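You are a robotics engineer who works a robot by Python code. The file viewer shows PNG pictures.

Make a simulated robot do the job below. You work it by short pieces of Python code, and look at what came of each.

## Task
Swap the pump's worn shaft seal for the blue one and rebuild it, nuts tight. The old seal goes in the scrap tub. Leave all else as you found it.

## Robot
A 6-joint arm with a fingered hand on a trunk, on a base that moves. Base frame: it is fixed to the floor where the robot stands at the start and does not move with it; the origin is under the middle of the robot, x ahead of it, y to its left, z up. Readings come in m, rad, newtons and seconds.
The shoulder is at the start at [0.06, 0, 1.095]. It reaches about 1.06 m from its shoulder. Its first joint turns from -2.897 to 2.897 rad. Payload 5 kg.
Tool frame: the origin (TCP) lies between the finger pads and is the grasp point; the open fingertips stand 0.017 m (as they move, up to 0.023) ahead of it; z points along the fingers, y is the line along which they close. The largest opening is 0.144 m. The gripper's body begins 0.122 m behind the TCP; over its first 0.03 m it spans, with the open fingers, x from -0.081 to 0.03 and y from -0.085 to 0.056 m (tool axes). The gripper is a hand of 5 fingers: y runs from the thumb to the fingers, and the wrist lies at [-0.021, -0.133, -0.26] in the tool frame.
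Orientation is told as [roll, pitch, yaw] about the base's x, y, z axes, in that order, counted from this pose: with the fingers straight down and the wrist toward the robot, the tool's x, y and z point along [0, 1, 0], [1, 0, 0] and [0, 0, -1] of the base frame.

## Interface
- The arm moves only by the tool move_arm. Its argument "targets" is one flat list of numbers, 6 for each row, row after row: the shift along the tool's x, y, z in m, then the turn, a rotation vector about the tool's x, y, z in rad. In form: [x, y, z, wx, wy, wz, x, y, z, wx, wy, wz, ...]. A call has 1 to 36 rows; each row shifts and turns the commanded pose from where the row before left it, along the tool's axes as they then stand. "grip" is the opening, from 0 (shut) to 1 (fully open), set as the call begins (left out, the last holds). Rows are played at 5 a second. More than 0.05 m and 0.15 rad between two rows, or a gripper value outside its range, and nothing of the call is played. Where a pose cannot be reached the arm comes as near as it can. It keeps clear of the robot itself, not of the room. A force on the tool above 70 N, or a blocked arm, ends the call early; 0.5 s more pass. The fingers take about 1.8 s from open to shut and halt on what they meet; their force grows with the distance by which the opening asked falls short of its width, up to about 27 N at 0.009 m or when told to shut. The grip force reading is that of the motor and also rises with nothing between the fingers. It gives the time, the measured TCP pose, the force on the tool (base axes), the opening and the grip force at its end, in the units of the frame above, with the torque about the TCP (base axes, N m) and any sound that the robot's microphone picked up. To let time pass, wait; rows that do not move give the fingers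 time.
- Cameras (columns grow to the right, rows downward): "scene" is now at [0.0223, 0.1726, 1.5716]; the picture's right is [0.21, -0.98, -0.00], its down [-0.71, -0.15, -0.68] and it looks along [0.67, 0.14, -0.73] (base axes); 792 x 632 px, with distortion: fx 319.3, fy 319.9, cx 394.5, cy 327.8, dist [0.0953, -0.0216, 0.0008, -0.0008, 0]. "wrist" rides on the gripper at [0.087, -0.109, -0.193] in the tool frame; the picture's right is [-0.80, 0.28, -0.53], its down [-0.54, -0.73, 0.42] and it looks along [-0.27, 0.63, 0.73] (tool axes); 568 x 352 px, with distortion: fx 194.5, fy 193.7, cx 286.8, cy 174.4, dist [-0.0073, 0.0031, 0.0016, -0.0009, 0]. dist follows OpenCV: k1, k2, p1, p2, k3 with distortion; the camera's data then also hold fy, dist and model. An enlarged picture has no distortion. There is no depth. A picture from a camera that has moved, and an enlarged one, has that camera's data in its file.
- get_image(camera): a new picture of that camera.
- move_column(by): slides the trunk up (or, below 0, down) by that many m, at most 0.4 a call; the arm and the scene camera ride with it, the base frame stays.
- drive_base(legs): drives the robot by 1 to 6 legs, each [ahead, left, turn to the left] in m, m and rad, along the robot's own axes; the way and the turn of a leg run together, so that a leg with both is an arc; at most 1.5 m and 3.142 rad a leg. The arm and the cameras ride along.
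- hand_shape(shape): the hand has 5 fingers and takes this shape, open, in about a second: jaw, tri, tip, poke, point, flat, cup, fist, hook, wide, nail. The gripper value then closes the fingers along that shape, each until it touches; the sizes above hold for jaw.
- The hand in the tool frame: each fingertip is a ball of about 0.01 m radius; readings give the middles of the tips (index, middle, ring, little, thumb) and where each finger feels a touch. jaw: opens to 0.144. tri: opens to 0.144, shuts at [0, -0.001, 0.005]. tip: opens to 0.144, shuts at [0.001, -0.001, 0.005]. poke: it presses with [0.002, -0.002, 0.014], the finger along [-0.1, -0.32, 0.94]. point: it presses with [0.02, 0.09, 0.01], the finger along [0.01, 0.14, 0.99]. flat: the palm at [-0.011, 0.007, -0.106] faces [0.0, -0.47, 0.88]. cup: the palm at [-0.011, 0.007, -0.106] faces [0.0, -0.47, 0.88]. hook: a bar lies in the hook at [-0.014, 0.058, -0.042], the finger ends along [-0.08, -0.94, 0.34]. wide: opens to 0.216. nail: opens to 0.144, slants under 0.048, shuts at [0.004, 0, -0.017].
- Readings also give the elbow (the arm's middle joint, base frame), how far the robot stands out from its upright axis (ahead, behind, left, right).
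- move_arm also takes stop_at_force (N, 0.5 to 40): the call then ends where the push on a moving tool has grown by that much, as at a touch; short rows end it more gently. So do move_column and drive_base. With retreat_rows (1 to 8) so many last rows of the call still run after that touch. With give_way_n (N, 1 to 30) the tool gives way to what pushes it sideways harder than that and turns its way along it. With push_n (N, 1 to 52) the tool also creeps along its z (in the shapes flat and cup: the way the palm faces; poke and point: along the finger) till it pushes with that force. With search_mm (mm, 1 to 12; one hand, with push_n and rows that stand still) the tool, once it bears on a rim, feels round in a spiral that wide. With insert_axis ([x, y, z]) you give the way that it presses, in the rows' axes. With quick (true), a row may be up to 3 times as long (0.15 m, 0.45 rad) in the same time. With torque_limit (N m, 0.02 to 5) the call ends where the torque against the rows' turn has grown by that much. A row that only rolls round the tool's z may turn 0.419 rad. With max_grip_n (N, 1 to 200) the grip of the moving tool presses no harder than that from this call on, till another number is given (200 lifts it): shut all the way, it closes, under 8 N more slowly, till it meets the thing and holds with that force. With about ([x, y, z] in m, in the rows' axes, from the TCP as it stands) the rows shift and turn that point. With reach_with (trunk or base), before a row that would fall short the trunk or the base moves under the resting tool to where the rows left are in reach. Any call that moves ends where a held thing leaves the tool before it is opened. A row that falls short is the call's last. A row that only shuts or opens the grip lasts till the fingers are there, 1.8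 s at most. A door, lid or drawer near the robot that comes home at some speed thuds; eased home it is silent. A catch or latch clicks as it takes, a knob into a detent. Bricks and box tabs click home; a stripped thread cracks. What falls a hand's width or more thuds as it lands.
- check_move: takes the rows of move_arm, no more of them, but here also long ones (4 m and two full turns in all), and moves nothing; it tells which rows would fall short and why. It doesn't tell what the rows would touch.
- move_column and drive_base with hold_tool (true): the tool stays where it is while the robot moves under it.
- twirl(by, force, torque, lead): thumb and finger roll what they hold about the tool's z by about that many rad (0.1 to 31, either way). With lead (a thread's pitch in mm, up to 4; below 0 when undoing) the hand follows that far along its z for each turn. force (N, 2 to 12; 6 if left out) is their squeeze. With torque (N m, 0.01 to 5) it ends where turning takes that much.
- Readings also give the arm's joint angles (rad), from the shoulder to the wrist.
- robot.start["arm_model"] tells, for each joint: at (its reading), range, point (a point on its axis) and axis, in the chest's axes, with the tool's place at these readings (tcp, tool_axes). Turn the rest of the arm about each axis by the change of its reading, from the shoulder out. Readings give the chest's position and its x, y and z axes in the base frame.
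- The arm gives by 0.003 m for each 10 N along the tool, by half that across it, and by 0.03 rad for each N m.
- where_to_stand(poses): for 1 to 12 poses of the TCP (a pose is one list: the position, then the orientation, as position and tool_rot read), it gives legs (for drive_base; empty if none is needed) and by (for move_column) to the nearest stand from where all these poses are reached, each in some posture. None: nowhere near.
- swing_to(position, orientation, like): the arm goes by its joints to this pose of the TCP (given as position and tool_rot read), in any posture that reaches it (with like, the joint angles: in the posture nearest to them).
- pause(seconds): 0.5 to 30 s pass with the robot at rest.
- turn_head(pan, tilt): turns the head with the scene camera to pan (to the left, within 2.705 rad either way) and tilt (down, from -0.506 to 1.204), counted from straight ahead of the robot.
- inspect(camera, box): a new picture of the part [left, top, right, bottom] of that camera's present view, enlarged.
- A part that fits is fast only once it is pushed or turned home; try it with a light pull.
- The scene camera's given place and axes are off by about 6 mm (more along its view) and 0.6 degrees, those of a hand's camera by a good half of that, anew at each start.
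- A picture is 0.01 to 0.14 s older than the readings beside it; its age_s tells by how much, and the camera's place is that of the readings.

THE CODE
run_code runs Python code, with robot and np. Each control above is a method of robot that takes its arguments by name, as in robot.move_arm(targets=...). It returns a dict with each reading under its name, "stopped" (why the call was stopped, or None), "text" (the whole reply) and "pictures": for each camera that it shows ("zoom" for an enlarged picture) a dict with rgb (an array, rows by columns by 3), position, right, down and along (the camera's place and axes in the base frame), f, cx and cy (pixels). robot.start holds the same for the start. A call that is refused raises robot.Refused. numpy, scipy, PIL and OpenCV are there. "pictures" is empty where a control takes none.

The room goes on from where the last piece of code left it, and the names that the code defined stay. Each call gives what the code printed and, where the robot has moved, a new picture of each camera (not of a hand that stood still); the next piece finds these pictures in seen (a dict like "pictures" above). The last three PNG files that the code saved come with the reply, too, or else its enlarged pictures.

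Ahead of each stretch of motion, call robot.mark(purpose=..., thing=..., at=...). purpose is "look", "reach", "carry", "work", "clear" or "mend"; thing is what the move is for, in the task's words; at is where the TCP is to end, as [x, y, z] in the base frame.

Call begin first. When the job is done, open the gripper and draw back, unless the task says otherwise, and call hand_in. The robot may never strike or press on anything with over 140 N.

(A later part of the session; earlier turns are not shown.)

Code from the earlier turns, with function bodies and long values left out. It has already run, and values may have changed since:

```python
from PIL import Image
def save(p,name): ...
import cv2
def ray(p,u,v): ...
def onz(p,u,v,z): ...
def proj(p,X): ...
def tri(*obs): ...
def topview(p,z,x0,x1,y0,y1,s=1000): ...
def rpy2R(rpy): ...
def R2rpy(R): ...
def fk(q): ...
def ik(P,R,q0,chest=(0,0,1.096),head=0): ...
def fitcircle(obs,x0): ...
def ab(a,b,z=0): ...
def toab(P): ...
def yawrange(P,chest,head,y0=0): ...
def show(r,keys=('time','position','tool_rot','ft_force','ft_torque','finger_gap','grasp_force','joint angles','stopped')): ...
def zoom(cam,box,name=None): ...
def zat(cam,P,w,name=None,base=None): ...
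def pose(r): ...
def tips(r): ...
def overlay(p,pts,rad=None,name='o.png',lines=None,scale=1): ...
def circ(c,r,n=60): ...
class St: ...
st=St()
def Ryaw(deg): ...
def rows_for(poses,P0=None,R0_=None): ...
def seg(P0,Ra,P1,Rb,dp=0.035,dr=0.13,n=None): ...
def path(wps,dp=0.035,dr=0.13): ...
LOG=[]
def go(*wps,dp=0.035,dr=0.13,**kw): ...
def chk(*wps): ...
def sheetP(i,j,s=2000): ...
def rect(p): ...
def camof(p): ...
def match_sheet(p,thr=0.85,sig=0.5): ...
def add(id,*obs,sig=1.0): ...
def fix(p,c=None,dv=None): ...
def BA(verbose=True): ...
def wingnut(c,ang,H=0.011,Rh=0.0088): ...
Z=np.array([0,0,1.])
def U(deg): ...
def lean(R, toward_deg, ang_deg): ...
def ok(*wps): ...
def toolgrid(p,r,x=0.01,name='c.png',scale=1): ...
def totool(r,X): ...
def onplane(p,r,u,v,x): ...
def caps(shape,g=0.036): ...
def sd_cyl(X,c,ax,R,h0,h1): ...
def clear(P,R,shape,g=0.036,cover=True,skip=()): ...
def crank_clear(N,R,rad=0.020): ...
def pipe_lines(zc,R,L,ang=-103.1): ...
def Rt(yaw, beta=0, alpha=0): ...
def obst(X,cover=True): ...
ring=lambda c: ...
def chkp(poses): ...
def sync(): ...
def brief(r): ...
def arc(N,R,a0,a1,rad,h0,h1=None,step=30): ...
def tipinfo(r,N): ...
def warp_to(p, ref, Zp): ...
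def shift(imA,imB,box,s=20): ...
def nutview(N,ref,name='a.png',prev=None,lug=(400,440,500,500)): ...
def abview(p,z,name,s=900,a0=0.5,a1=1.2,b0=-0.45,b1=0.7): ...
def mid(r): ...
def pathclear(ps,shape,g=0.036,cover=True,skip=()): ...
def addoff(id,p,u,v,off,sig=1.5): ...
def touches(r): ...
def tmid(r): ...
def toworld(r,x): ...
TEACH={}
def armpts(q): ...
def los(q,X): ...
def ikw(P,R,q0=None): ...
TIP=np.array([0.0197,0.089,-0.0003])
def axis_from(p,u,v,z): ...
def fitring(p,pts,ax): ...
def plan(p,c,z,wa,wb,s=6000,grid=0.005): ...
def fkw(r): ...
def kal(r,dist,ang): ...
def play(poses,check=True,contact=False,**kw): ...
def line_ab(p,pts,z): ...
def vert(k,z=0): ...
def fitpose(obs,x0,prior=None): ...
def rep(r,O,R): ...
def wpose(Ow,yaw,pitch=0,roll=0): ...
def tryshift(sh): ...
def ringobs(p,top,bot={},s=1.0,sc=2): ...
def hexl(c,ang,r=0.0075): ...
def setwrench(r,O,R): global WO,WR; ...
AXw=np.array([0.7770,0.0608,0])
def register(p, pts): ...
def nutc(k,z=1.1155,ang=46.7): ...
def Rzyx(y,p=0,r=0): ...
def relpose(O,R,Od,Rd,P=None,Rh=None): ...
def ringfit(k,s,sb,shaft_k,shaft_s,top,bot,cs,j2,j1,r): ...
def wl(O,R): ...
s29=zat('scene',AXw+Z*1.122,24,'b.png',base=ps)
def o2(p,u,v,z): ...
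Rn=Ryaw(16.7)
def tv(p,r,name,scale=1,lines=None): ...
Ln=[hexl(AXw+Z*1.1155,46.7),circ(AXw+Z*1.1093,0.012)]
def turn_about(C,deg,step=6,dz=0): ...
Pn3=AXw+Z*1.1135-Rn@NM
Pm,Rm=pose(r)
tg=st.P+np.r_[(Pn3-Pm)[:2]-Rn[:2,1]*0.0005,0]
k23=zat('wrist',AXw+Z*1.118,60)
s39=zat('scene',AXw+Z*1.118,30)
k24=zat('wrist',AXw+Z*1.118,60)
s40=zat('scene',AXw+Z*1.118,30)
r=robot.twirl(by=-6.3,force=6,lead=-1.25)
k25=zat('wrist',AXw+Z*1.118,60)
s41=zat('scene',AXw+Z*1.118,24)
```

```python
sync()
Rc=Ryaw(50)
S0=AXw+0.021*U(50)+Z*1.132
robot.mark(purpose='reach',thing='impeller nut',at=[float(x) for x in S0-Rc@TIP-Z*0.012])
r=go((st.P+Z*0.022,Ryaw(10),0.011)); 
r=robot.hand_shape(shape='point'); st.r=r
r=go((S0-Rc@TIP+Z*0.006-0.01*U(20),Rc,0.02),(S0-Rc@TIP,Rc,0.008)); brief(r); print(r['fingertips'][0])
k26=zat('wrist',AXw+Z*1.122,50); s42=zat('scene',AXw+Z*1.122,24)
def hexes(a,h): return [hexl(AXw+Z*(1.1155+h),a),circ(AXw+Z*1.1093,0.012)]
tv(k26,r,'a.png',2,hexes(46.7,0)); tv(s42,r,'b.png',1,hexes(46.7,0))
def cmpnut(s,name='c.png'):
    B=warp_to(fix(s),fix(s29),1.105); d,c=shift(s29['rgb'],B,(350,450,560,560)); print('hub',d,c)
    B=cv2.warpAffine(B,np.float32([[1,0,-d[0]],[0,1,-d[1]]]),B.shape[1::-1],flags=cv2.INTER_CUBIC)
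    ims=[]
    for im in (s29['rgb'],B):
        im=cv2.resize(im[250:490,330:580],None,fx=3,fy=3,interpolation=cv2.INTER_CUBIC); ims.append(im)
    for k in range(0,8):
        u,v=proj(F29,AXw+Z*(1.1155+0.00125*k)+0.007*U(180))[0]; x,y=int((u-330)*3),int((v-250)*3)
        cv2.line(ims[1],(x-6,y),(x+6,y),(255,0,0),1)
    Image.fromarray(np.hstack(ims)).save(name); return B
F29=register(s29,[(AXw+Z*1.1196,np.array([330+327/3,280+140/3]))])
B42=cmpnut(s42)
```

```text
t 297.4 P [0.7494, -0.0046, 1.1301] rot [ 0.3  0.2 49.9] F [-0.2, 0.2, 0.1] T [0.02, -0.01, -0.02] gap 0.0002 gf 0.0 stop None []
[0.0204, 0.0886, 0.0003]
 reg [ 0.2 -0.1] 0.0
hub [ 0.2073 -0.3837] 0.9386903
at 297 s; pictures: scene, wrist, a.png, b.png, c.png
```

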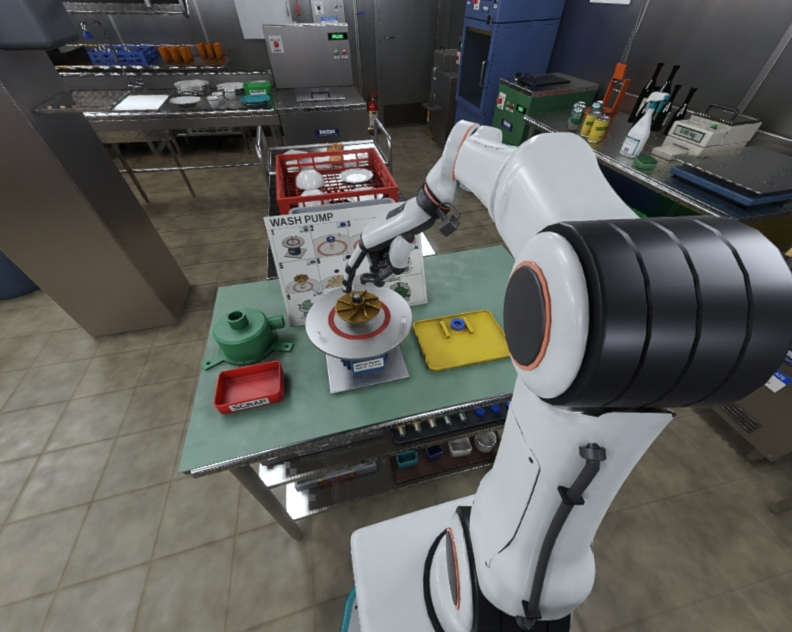

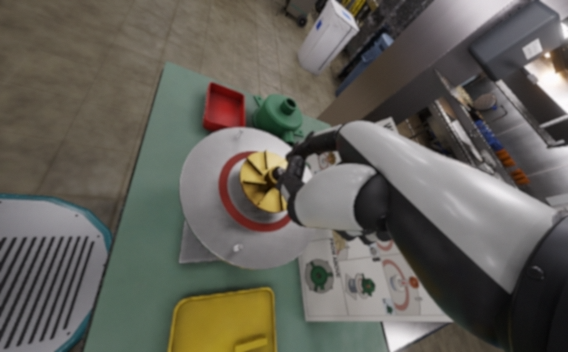

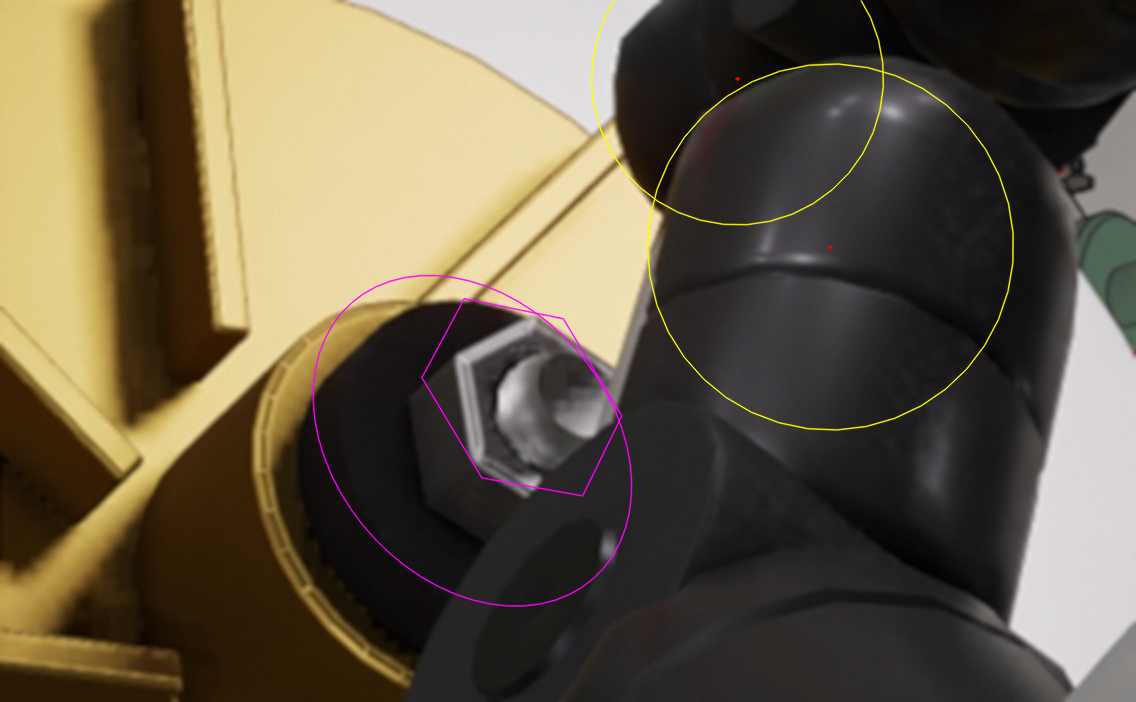

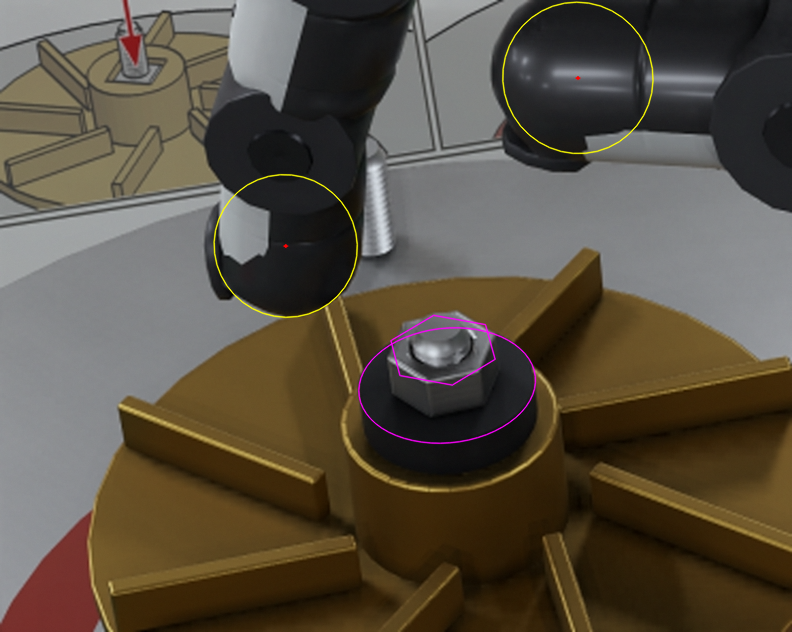

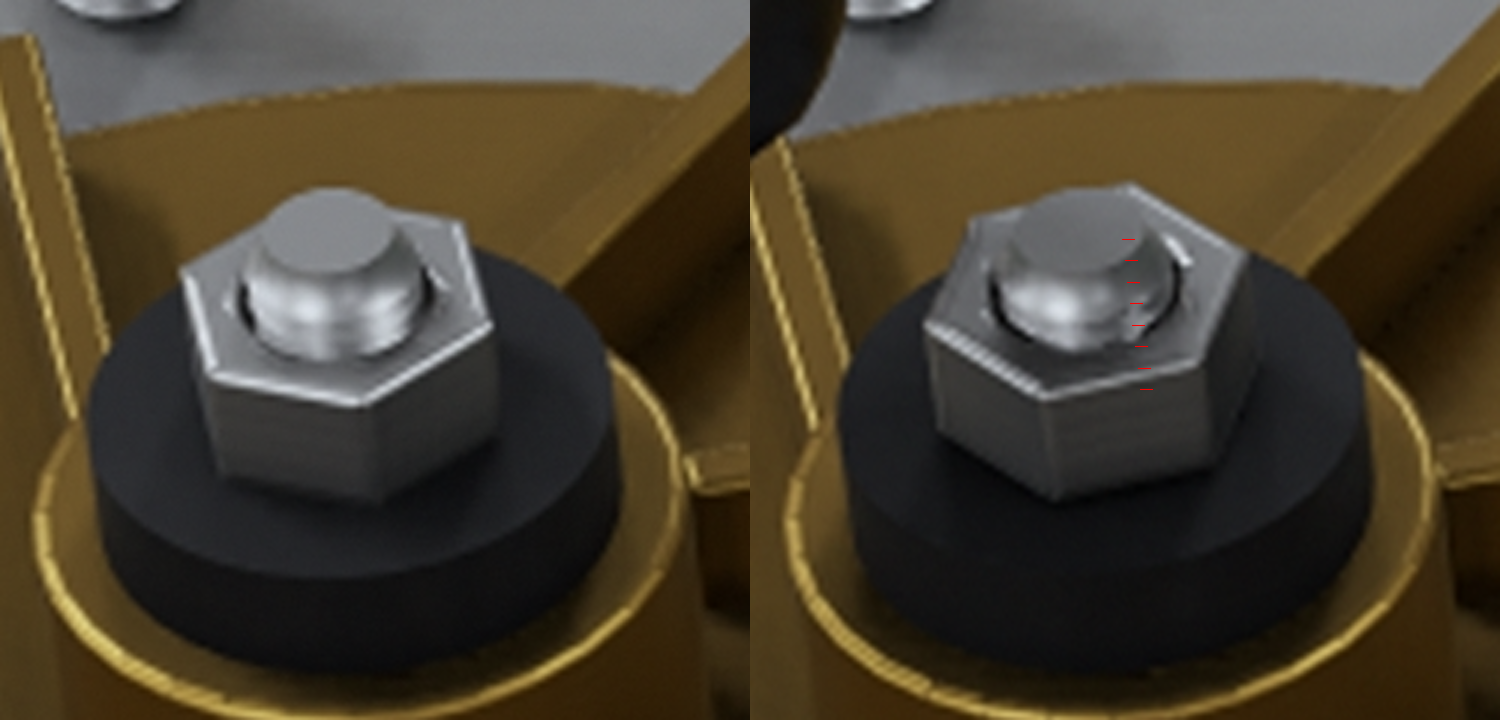

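```python
Pm,Rm=pose(r); print(st.P-Pm)
def orb(C,R,a0,a1,r0,r1,z0,z1,step=26):
    n=max(1,int(np.ceil(abs(a1-a0)/step-1e-6)))
    return [(np.r_[C[:2],0]+(r0+(r1-r0)*k/n)*U(a0+(a1-a0)*k/n)+Z*(z0+(z1-z0)*k/n)-R@TIP,R) for k in range(1,n+1)]
robot.mark(purpose='work',thing='impeller nut',at=[float(x) for x in AXw+0.013*U(90)+Z*1.119-Rc@TIP])
ps_=orb(AXw,Rc,50,70,0.021,0.020,1.132,1.119,7)+orb(AXw,Rc,70,110,0.020,0.0128,1.119,1.119,20)+orb(AXw,Rc,110,450,0.0128,0.0128,1.119,1.1195)
r=play(ps_,contact=True); brief(r); print(r['fingertips'][0])
s43=zat('scene',AXw+Z*1.122,24); tv(s43,r,'b.png',1,hexes(46.7,0)); B43=cmpnut(s43)
```

```text
[-0.0001  0.0001  0.0002]
t 301.6 P [0.7337, -0.006, 1.1184] rot [-0.2  0.2 49.8] F [0.5, 0.6, 0.8] T [0.07, -0.02, -0.01] gap 0.0002 gf 0.1 stop None ['touch: [[0.015, 0.0833, 0.0029], -, -, -, -]']
[0.0204, 0.0886, 0.0003]
hub [ 0.3183 -0.0652] 0.92217565
at 302 s; pictures: scene, wrist, b.png, c.png
```

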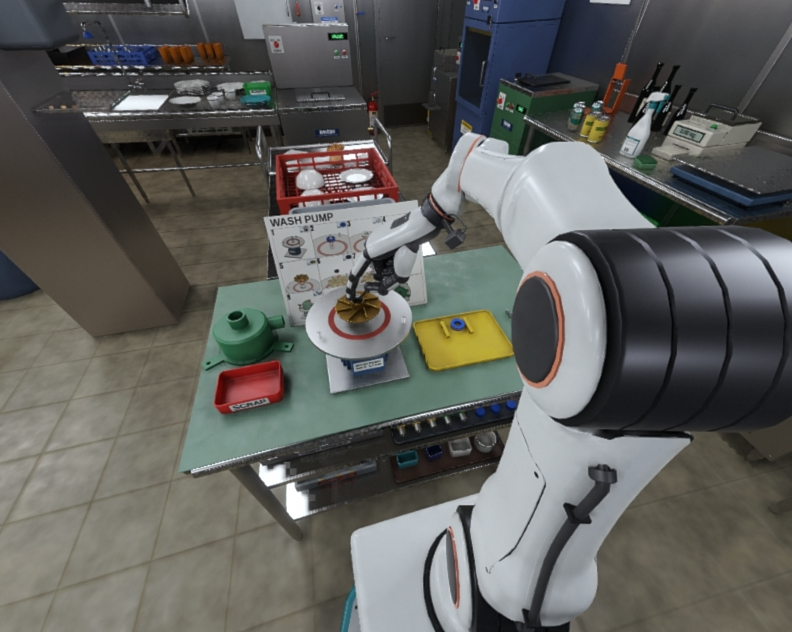

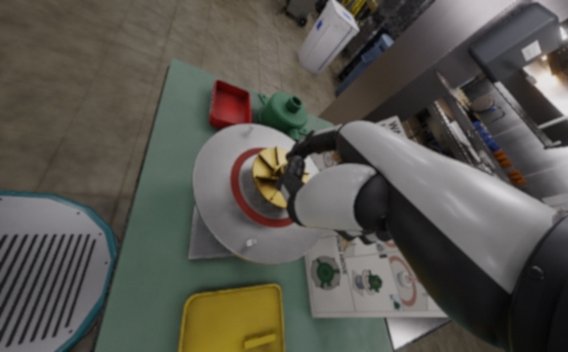

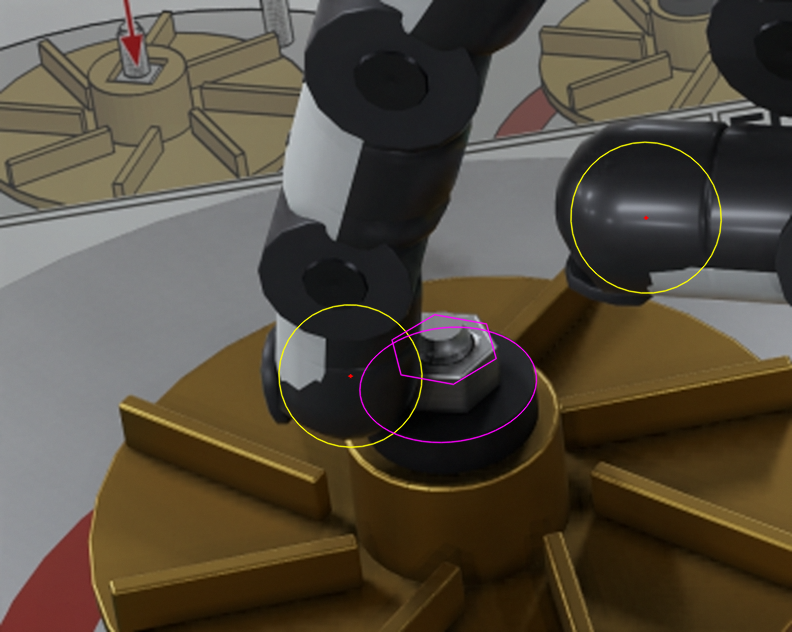

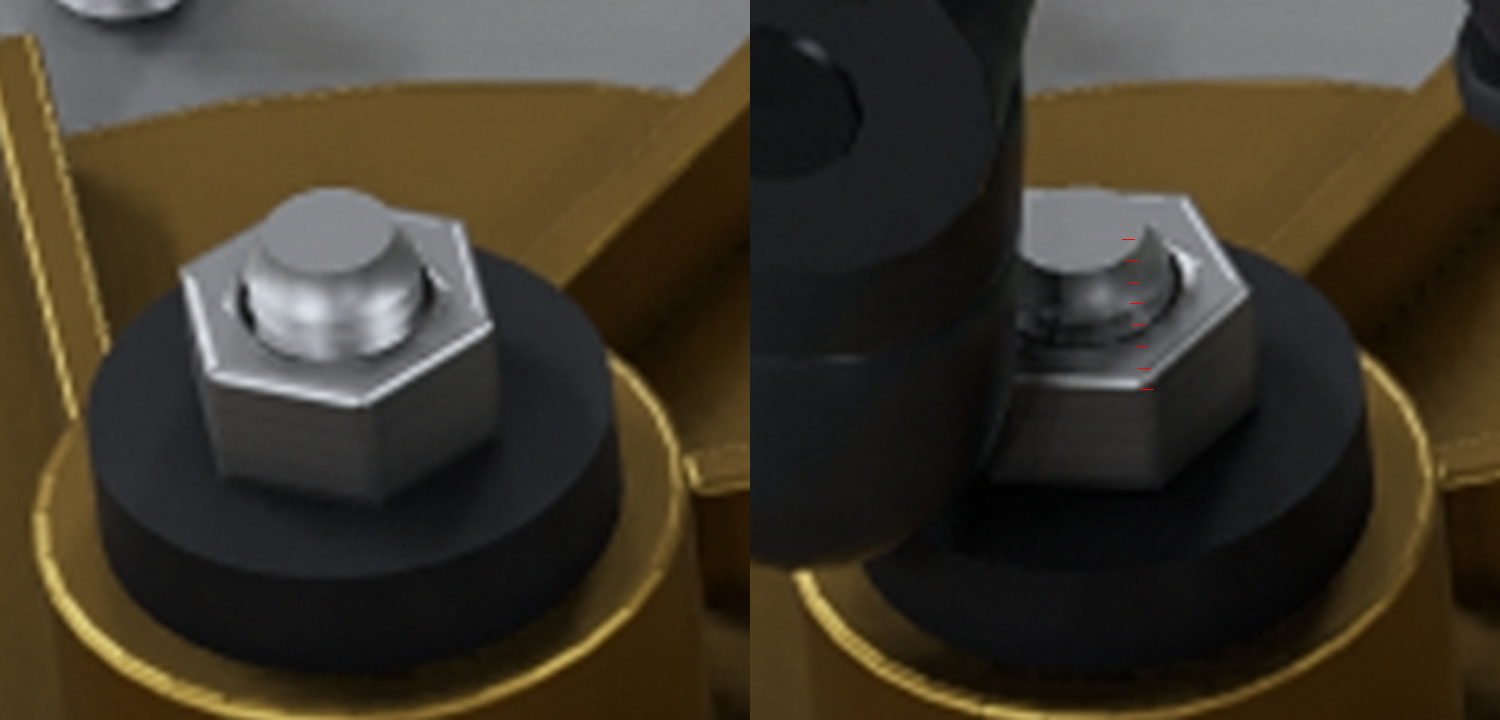

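```python
ps_=orb(AXw,Rc,90,130,0.0128,0.0100,1.1195,1.1186,20)+orb(AXw,Rc,130,460,0.0100,0.0100,1.1186,1.1192)
r=play(ps_,contact=True); brief(r); print(r['fingertips'][0])
s44=zat('scene',AXw+Z*1.122,24); tv(s44,r,'b.png',1,hexes(46.7,0)); B44=cmpnut(s44)
```

```text
t 305.0 P [0.7332, -0.0086, 1.1179] rot [-0.2  0.2 49.8] F [1.1, 1.6, 0.4] T [0.03, 0.0, 0.07] gap 0.0002 gf 0.1 stop None ['touch: [[0.0155, 0.0848, 0.0023], -, -, -, -]']
[0.0211, 0.0919, -0.0014]
hub [-0.4674  0.35  ] 0.91491026
at 305 s; pictures: scene, wrist, b.png, c.png
```

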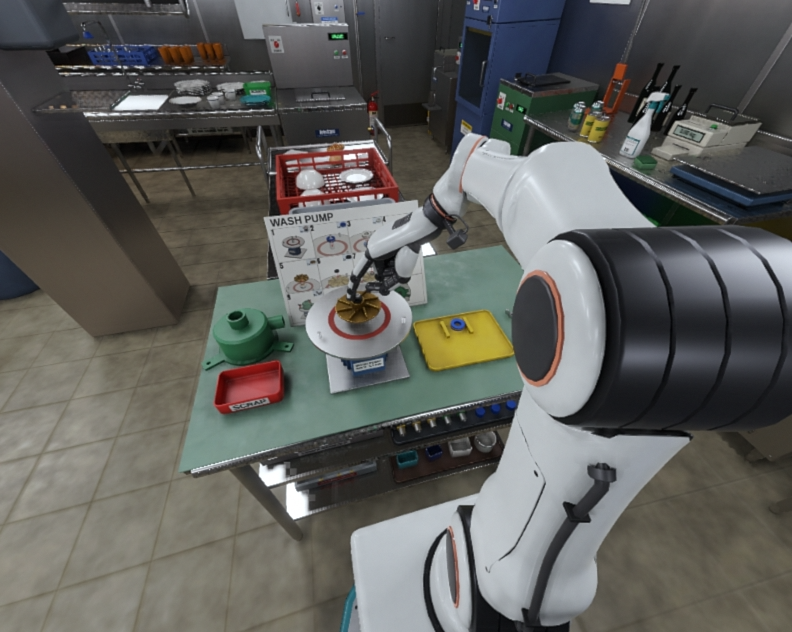

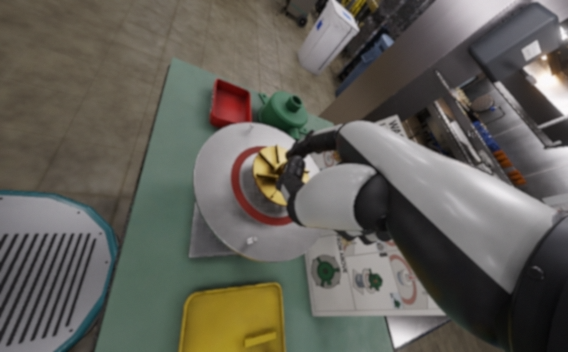

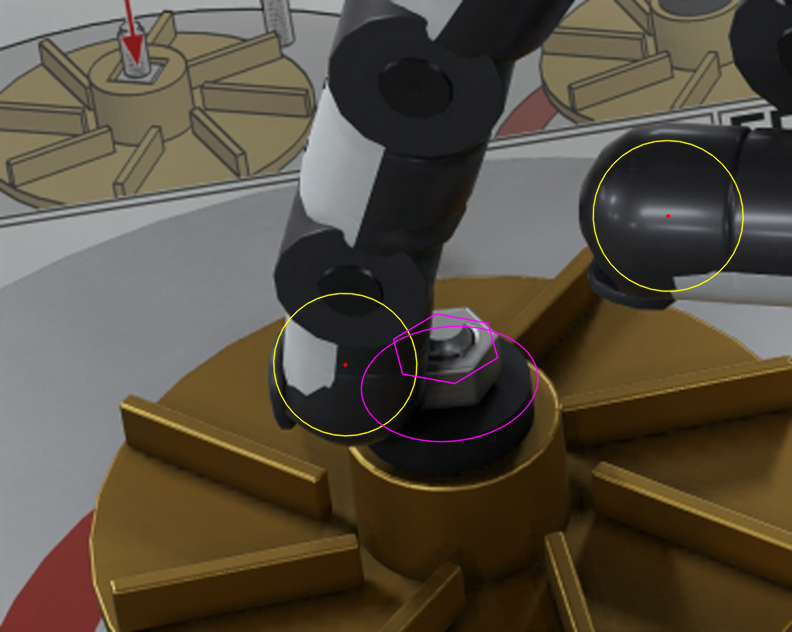

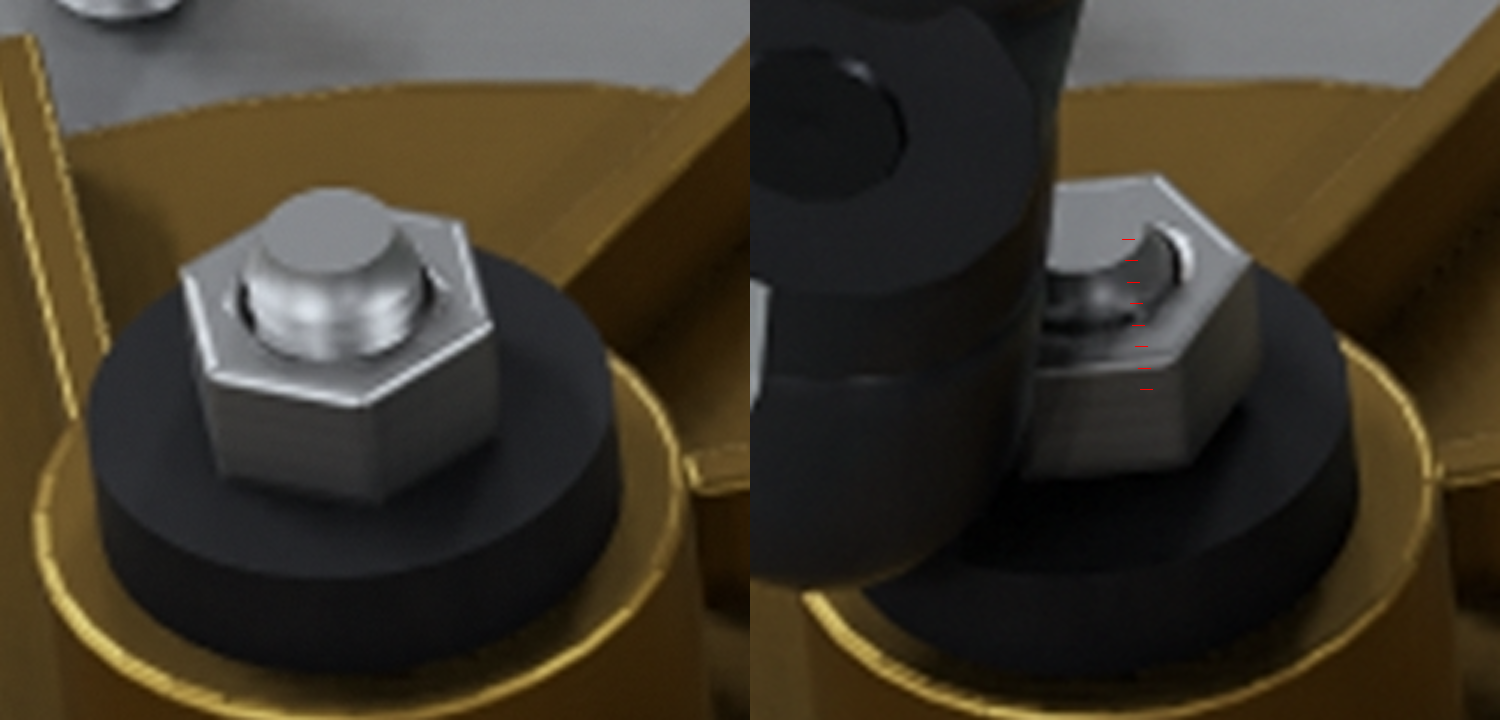

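```python
ps_=orb(AXw,Rc,100,820,0.0105,0.0105,1.1192,1.1198,45)
r=play(ps_,contact=True); brief(r); print(r['fingertips'][0])
s45=zat('scene',AXw+Z*1.122,24); tv(s45,r,'b.png',1,hexes(46.7,0)); B45=cmpnut(s45)
```

```text
t 308.7 P [0.7344, -0.0086, 1.1199] rot [-0.2 -0.3 49.6] F [2.5, 2.8, 3.0] T [0.24, -0.15, -0.09] gap 0.0002 gf 0.0 stop None ['touch: [[0.0165, 0.0864, 0.0026], -, -, -, -]']
[0.0178, 0.092, -0.0023]
hub [ 0.7667 -0.1207] 0.8635206
at 310 s; pictures: scene, wrist, b.png, c.png
```

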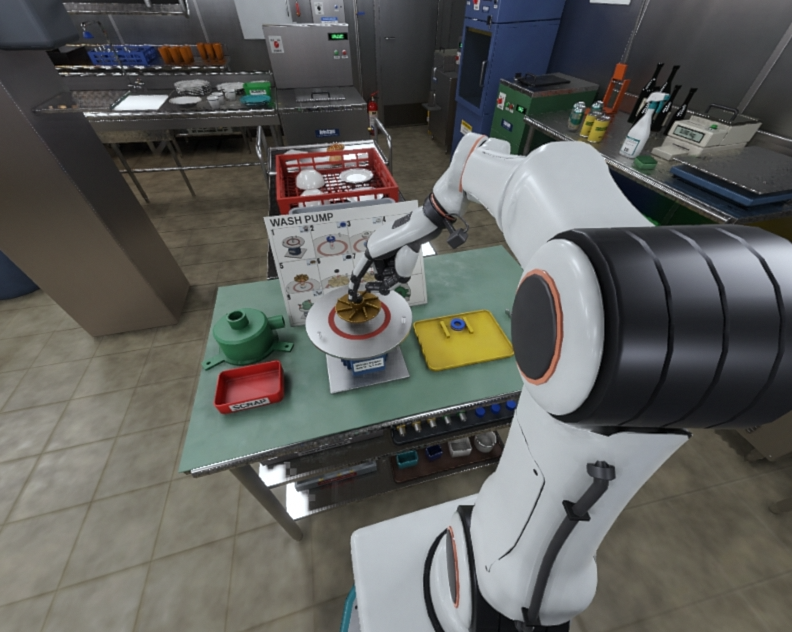

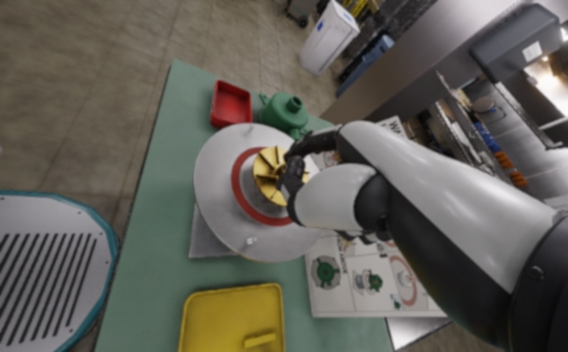

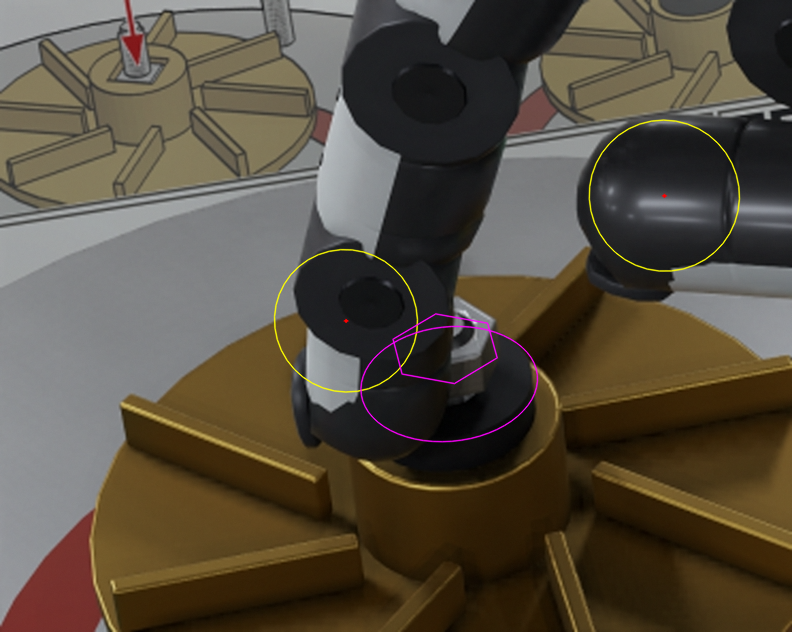

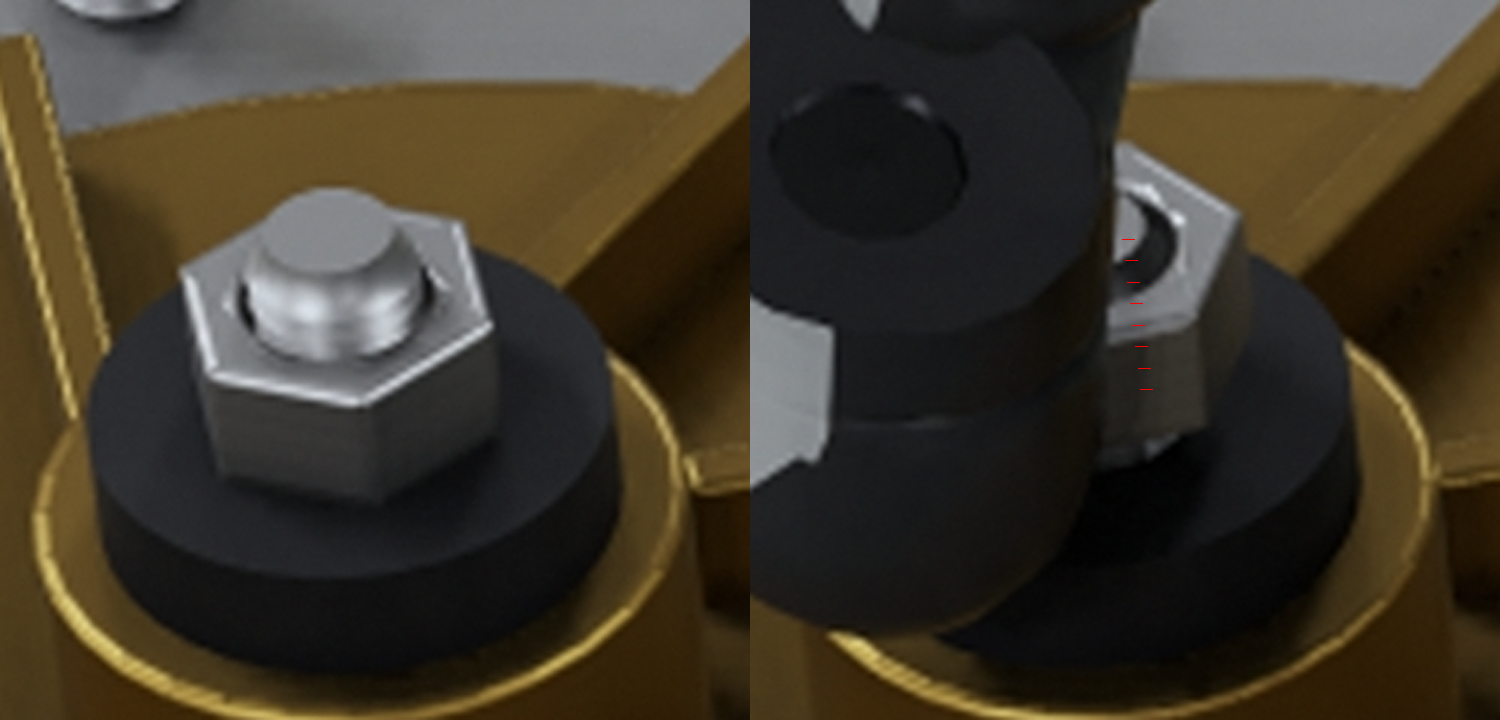

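```python
ps_=orb(AXw,Rc,100,730,0.0108,0.0115,1.1198,1.1195,40)+orb(AXw,Rc,730,780,0.0115,0.018,1.1195,1.1198,25)
r=play(ps_,contact=True); brief(r); print(r['fingertips'][0])
s46=zat('scene',AXw+Z*1.122,24); tv(s46,r,'b.png',1,hexes(46.7,0)); B46=cmpnut(s46)
```

```text
t 313.8 P [0.7438, -0.0041, 1.1177] rot [-0.1  0.3 49.8] F [0.3, 0.5, 1.2] T [-0.01, -0.02, -0.02] gap 0.0002 gf 0.1 stop None []
[0.0188, 0.0923, -0.0013]
hub [ 0.6719 -0.2175] 0.89506584
at 314 s; pictures: scene, wrist, b.png, c.png
```

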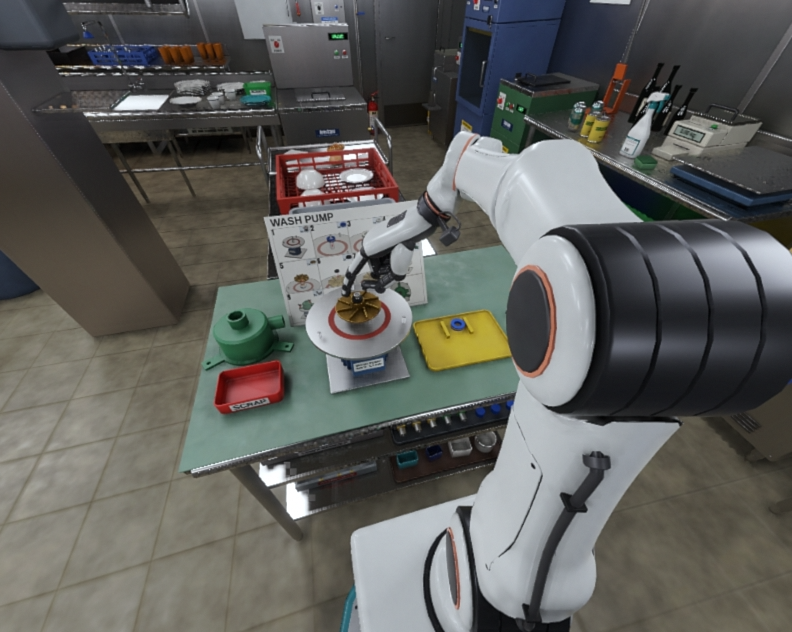

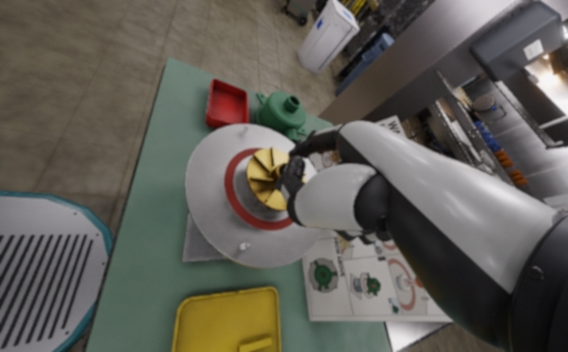

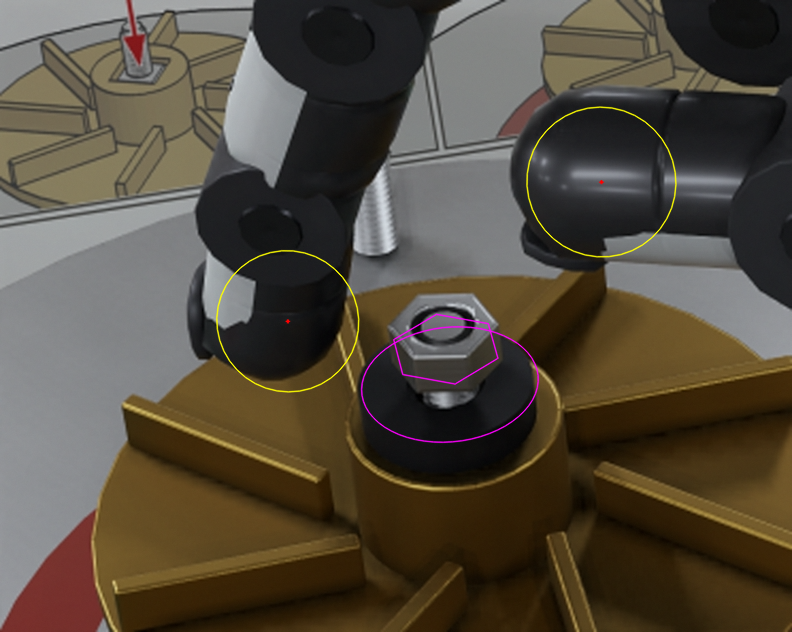

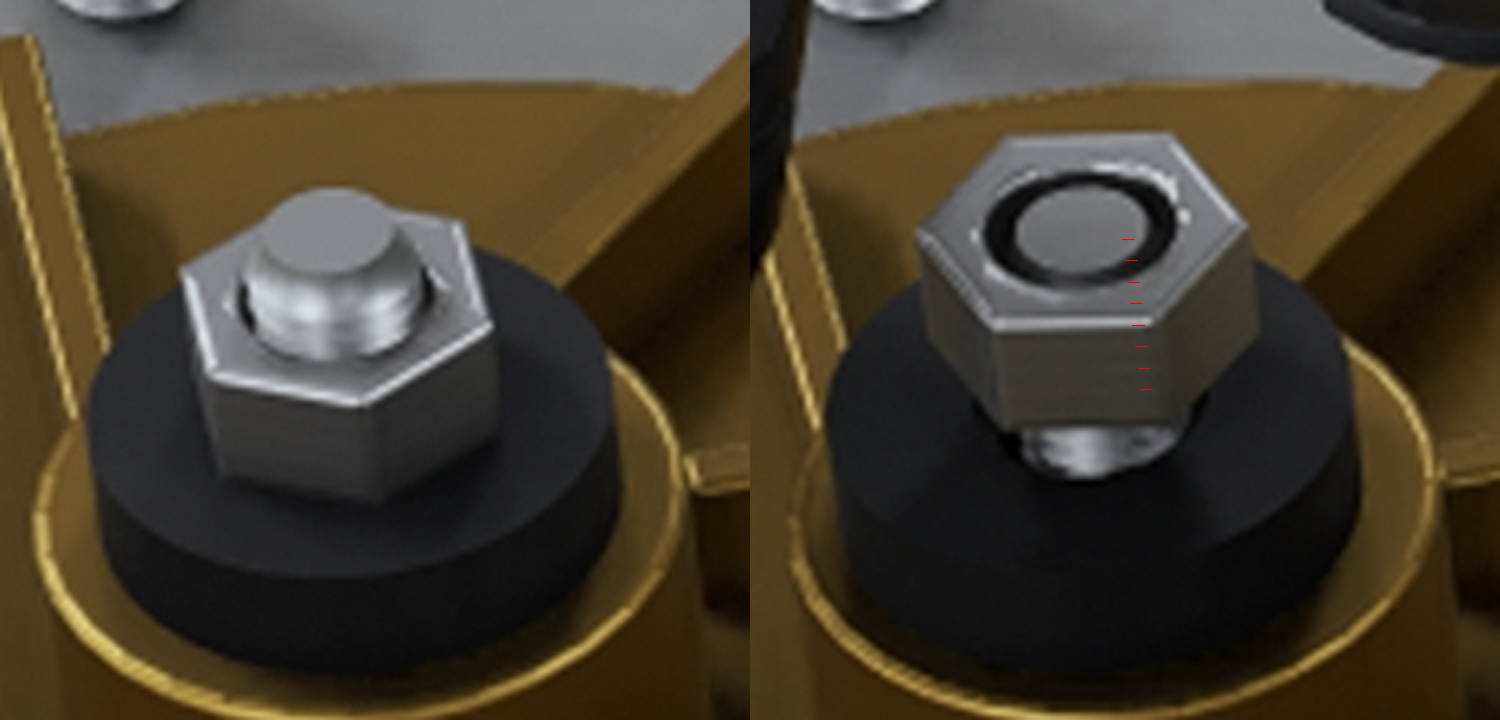

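```python
ps_=orb(AXw,Rc,60,100,0.018,0.0118,1.1198,1.1198,40)+orb(AXw,Rc,100,730,0.0118,0.0122,1.1198,1.1202,40)+orb(AXw,Rc,730,780,0.0122,0.018,1.1202,1.1202,25)
r=play(ps_,contact=True); brief(r); print(r['fingertips'][0])
s47=zat('scene',AXw+Z*1.122,24); tv(s47,r,'b.png',1,hexes(46.7,0)); B47=cmpnut(s47)
```

```text
t 318.1 P [0.742, -0.0031, 1.1204] rot [-0.1  0.3 49.8] F [-1.1, 0.5, -0.5] T [0.03, 0.02, -0.03] gap 0.0002 gf 0.1 stop None []
[0.019, 0.0891, 0.0009]
hub [-0.5679 -0.5348] 0.8912547
at 318 s; pictures: scene, wrist, b.png, c.png
```

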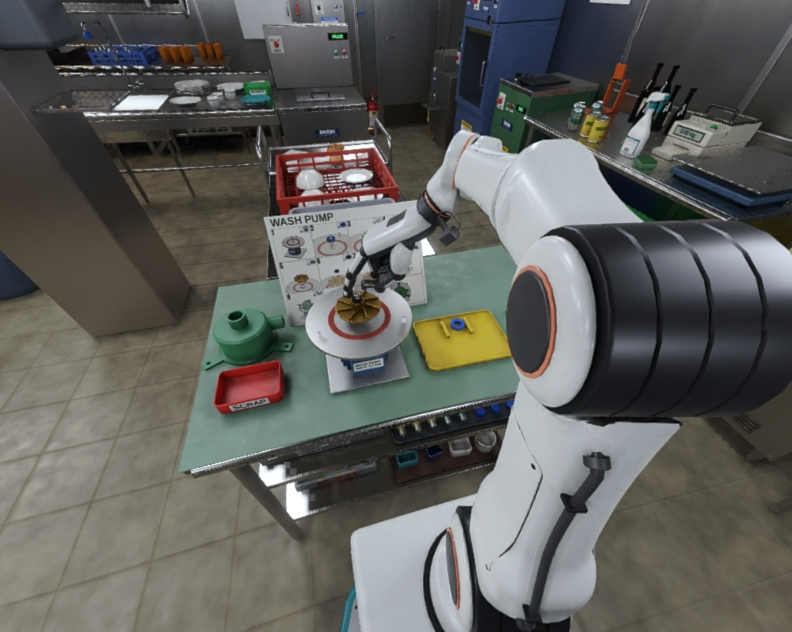

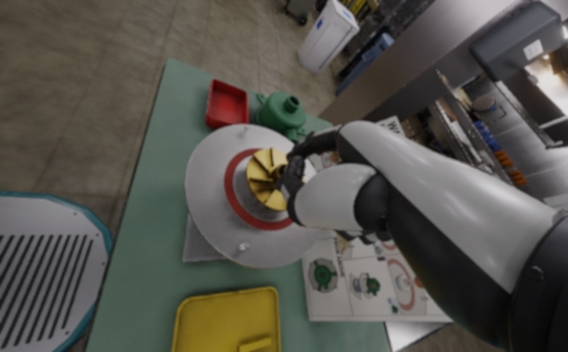

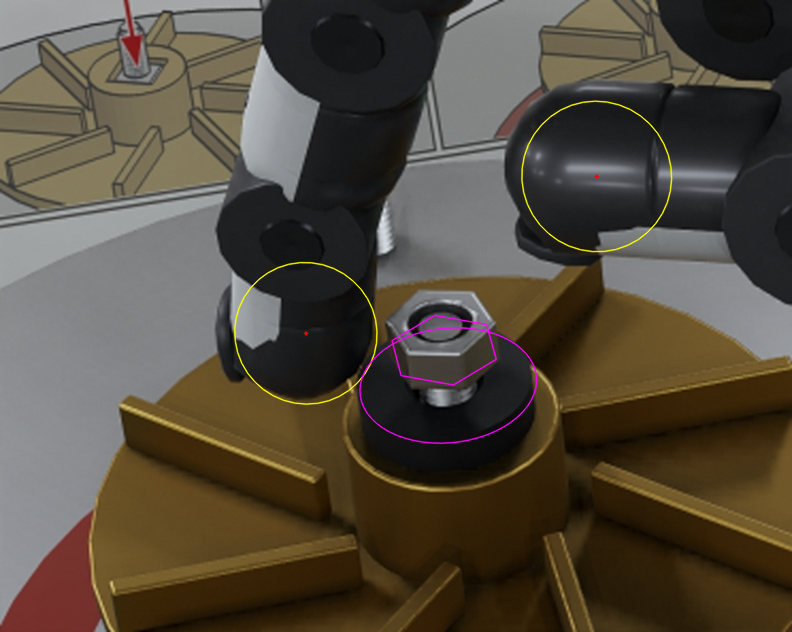

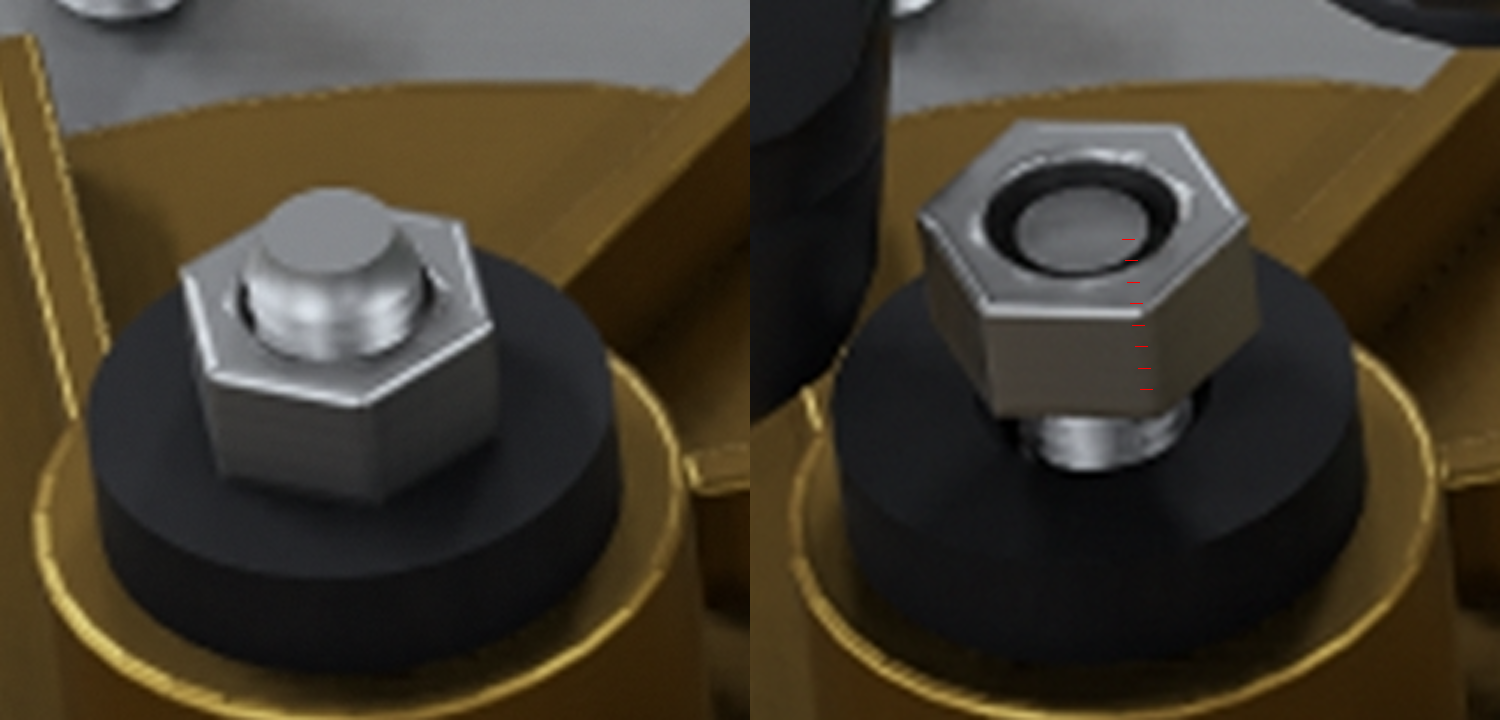

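```python
ps_=orb(AXw,Rc,60,100,0.018,0.0113,1.1202,1.1200,40)+orb(AXw,Rc,100,730,0.0113,0.0117,1.1200,1.1202,40)+orb(AXw,Rc,730,780,0.0117,0.018,1.1202,1.1202,25)
r=play(ps_,contact=True); brief(r); print(r['fingertips'][0])
s48=zat('scene',AXw+Z*1.122,24); tv(s48,r,'b.png',1,hexes(46.7,0)); B48=cmpnut(s48)
```

```text
t 322.3 P [0.7421, -0.0033, 1.1192] rot [-0.1  0.3 49.8] F [-0.7, -0.5, -0.5] T [-0.04, 0.0, -0.01] gap 0.1364 gf 0.1 stop None []
[0.0195, 0.0886, 0.0007]
hub [-0.2135  0.4188] 0.89480454
at 322 s; pictures: scene, wrist, b.png, c.png
```

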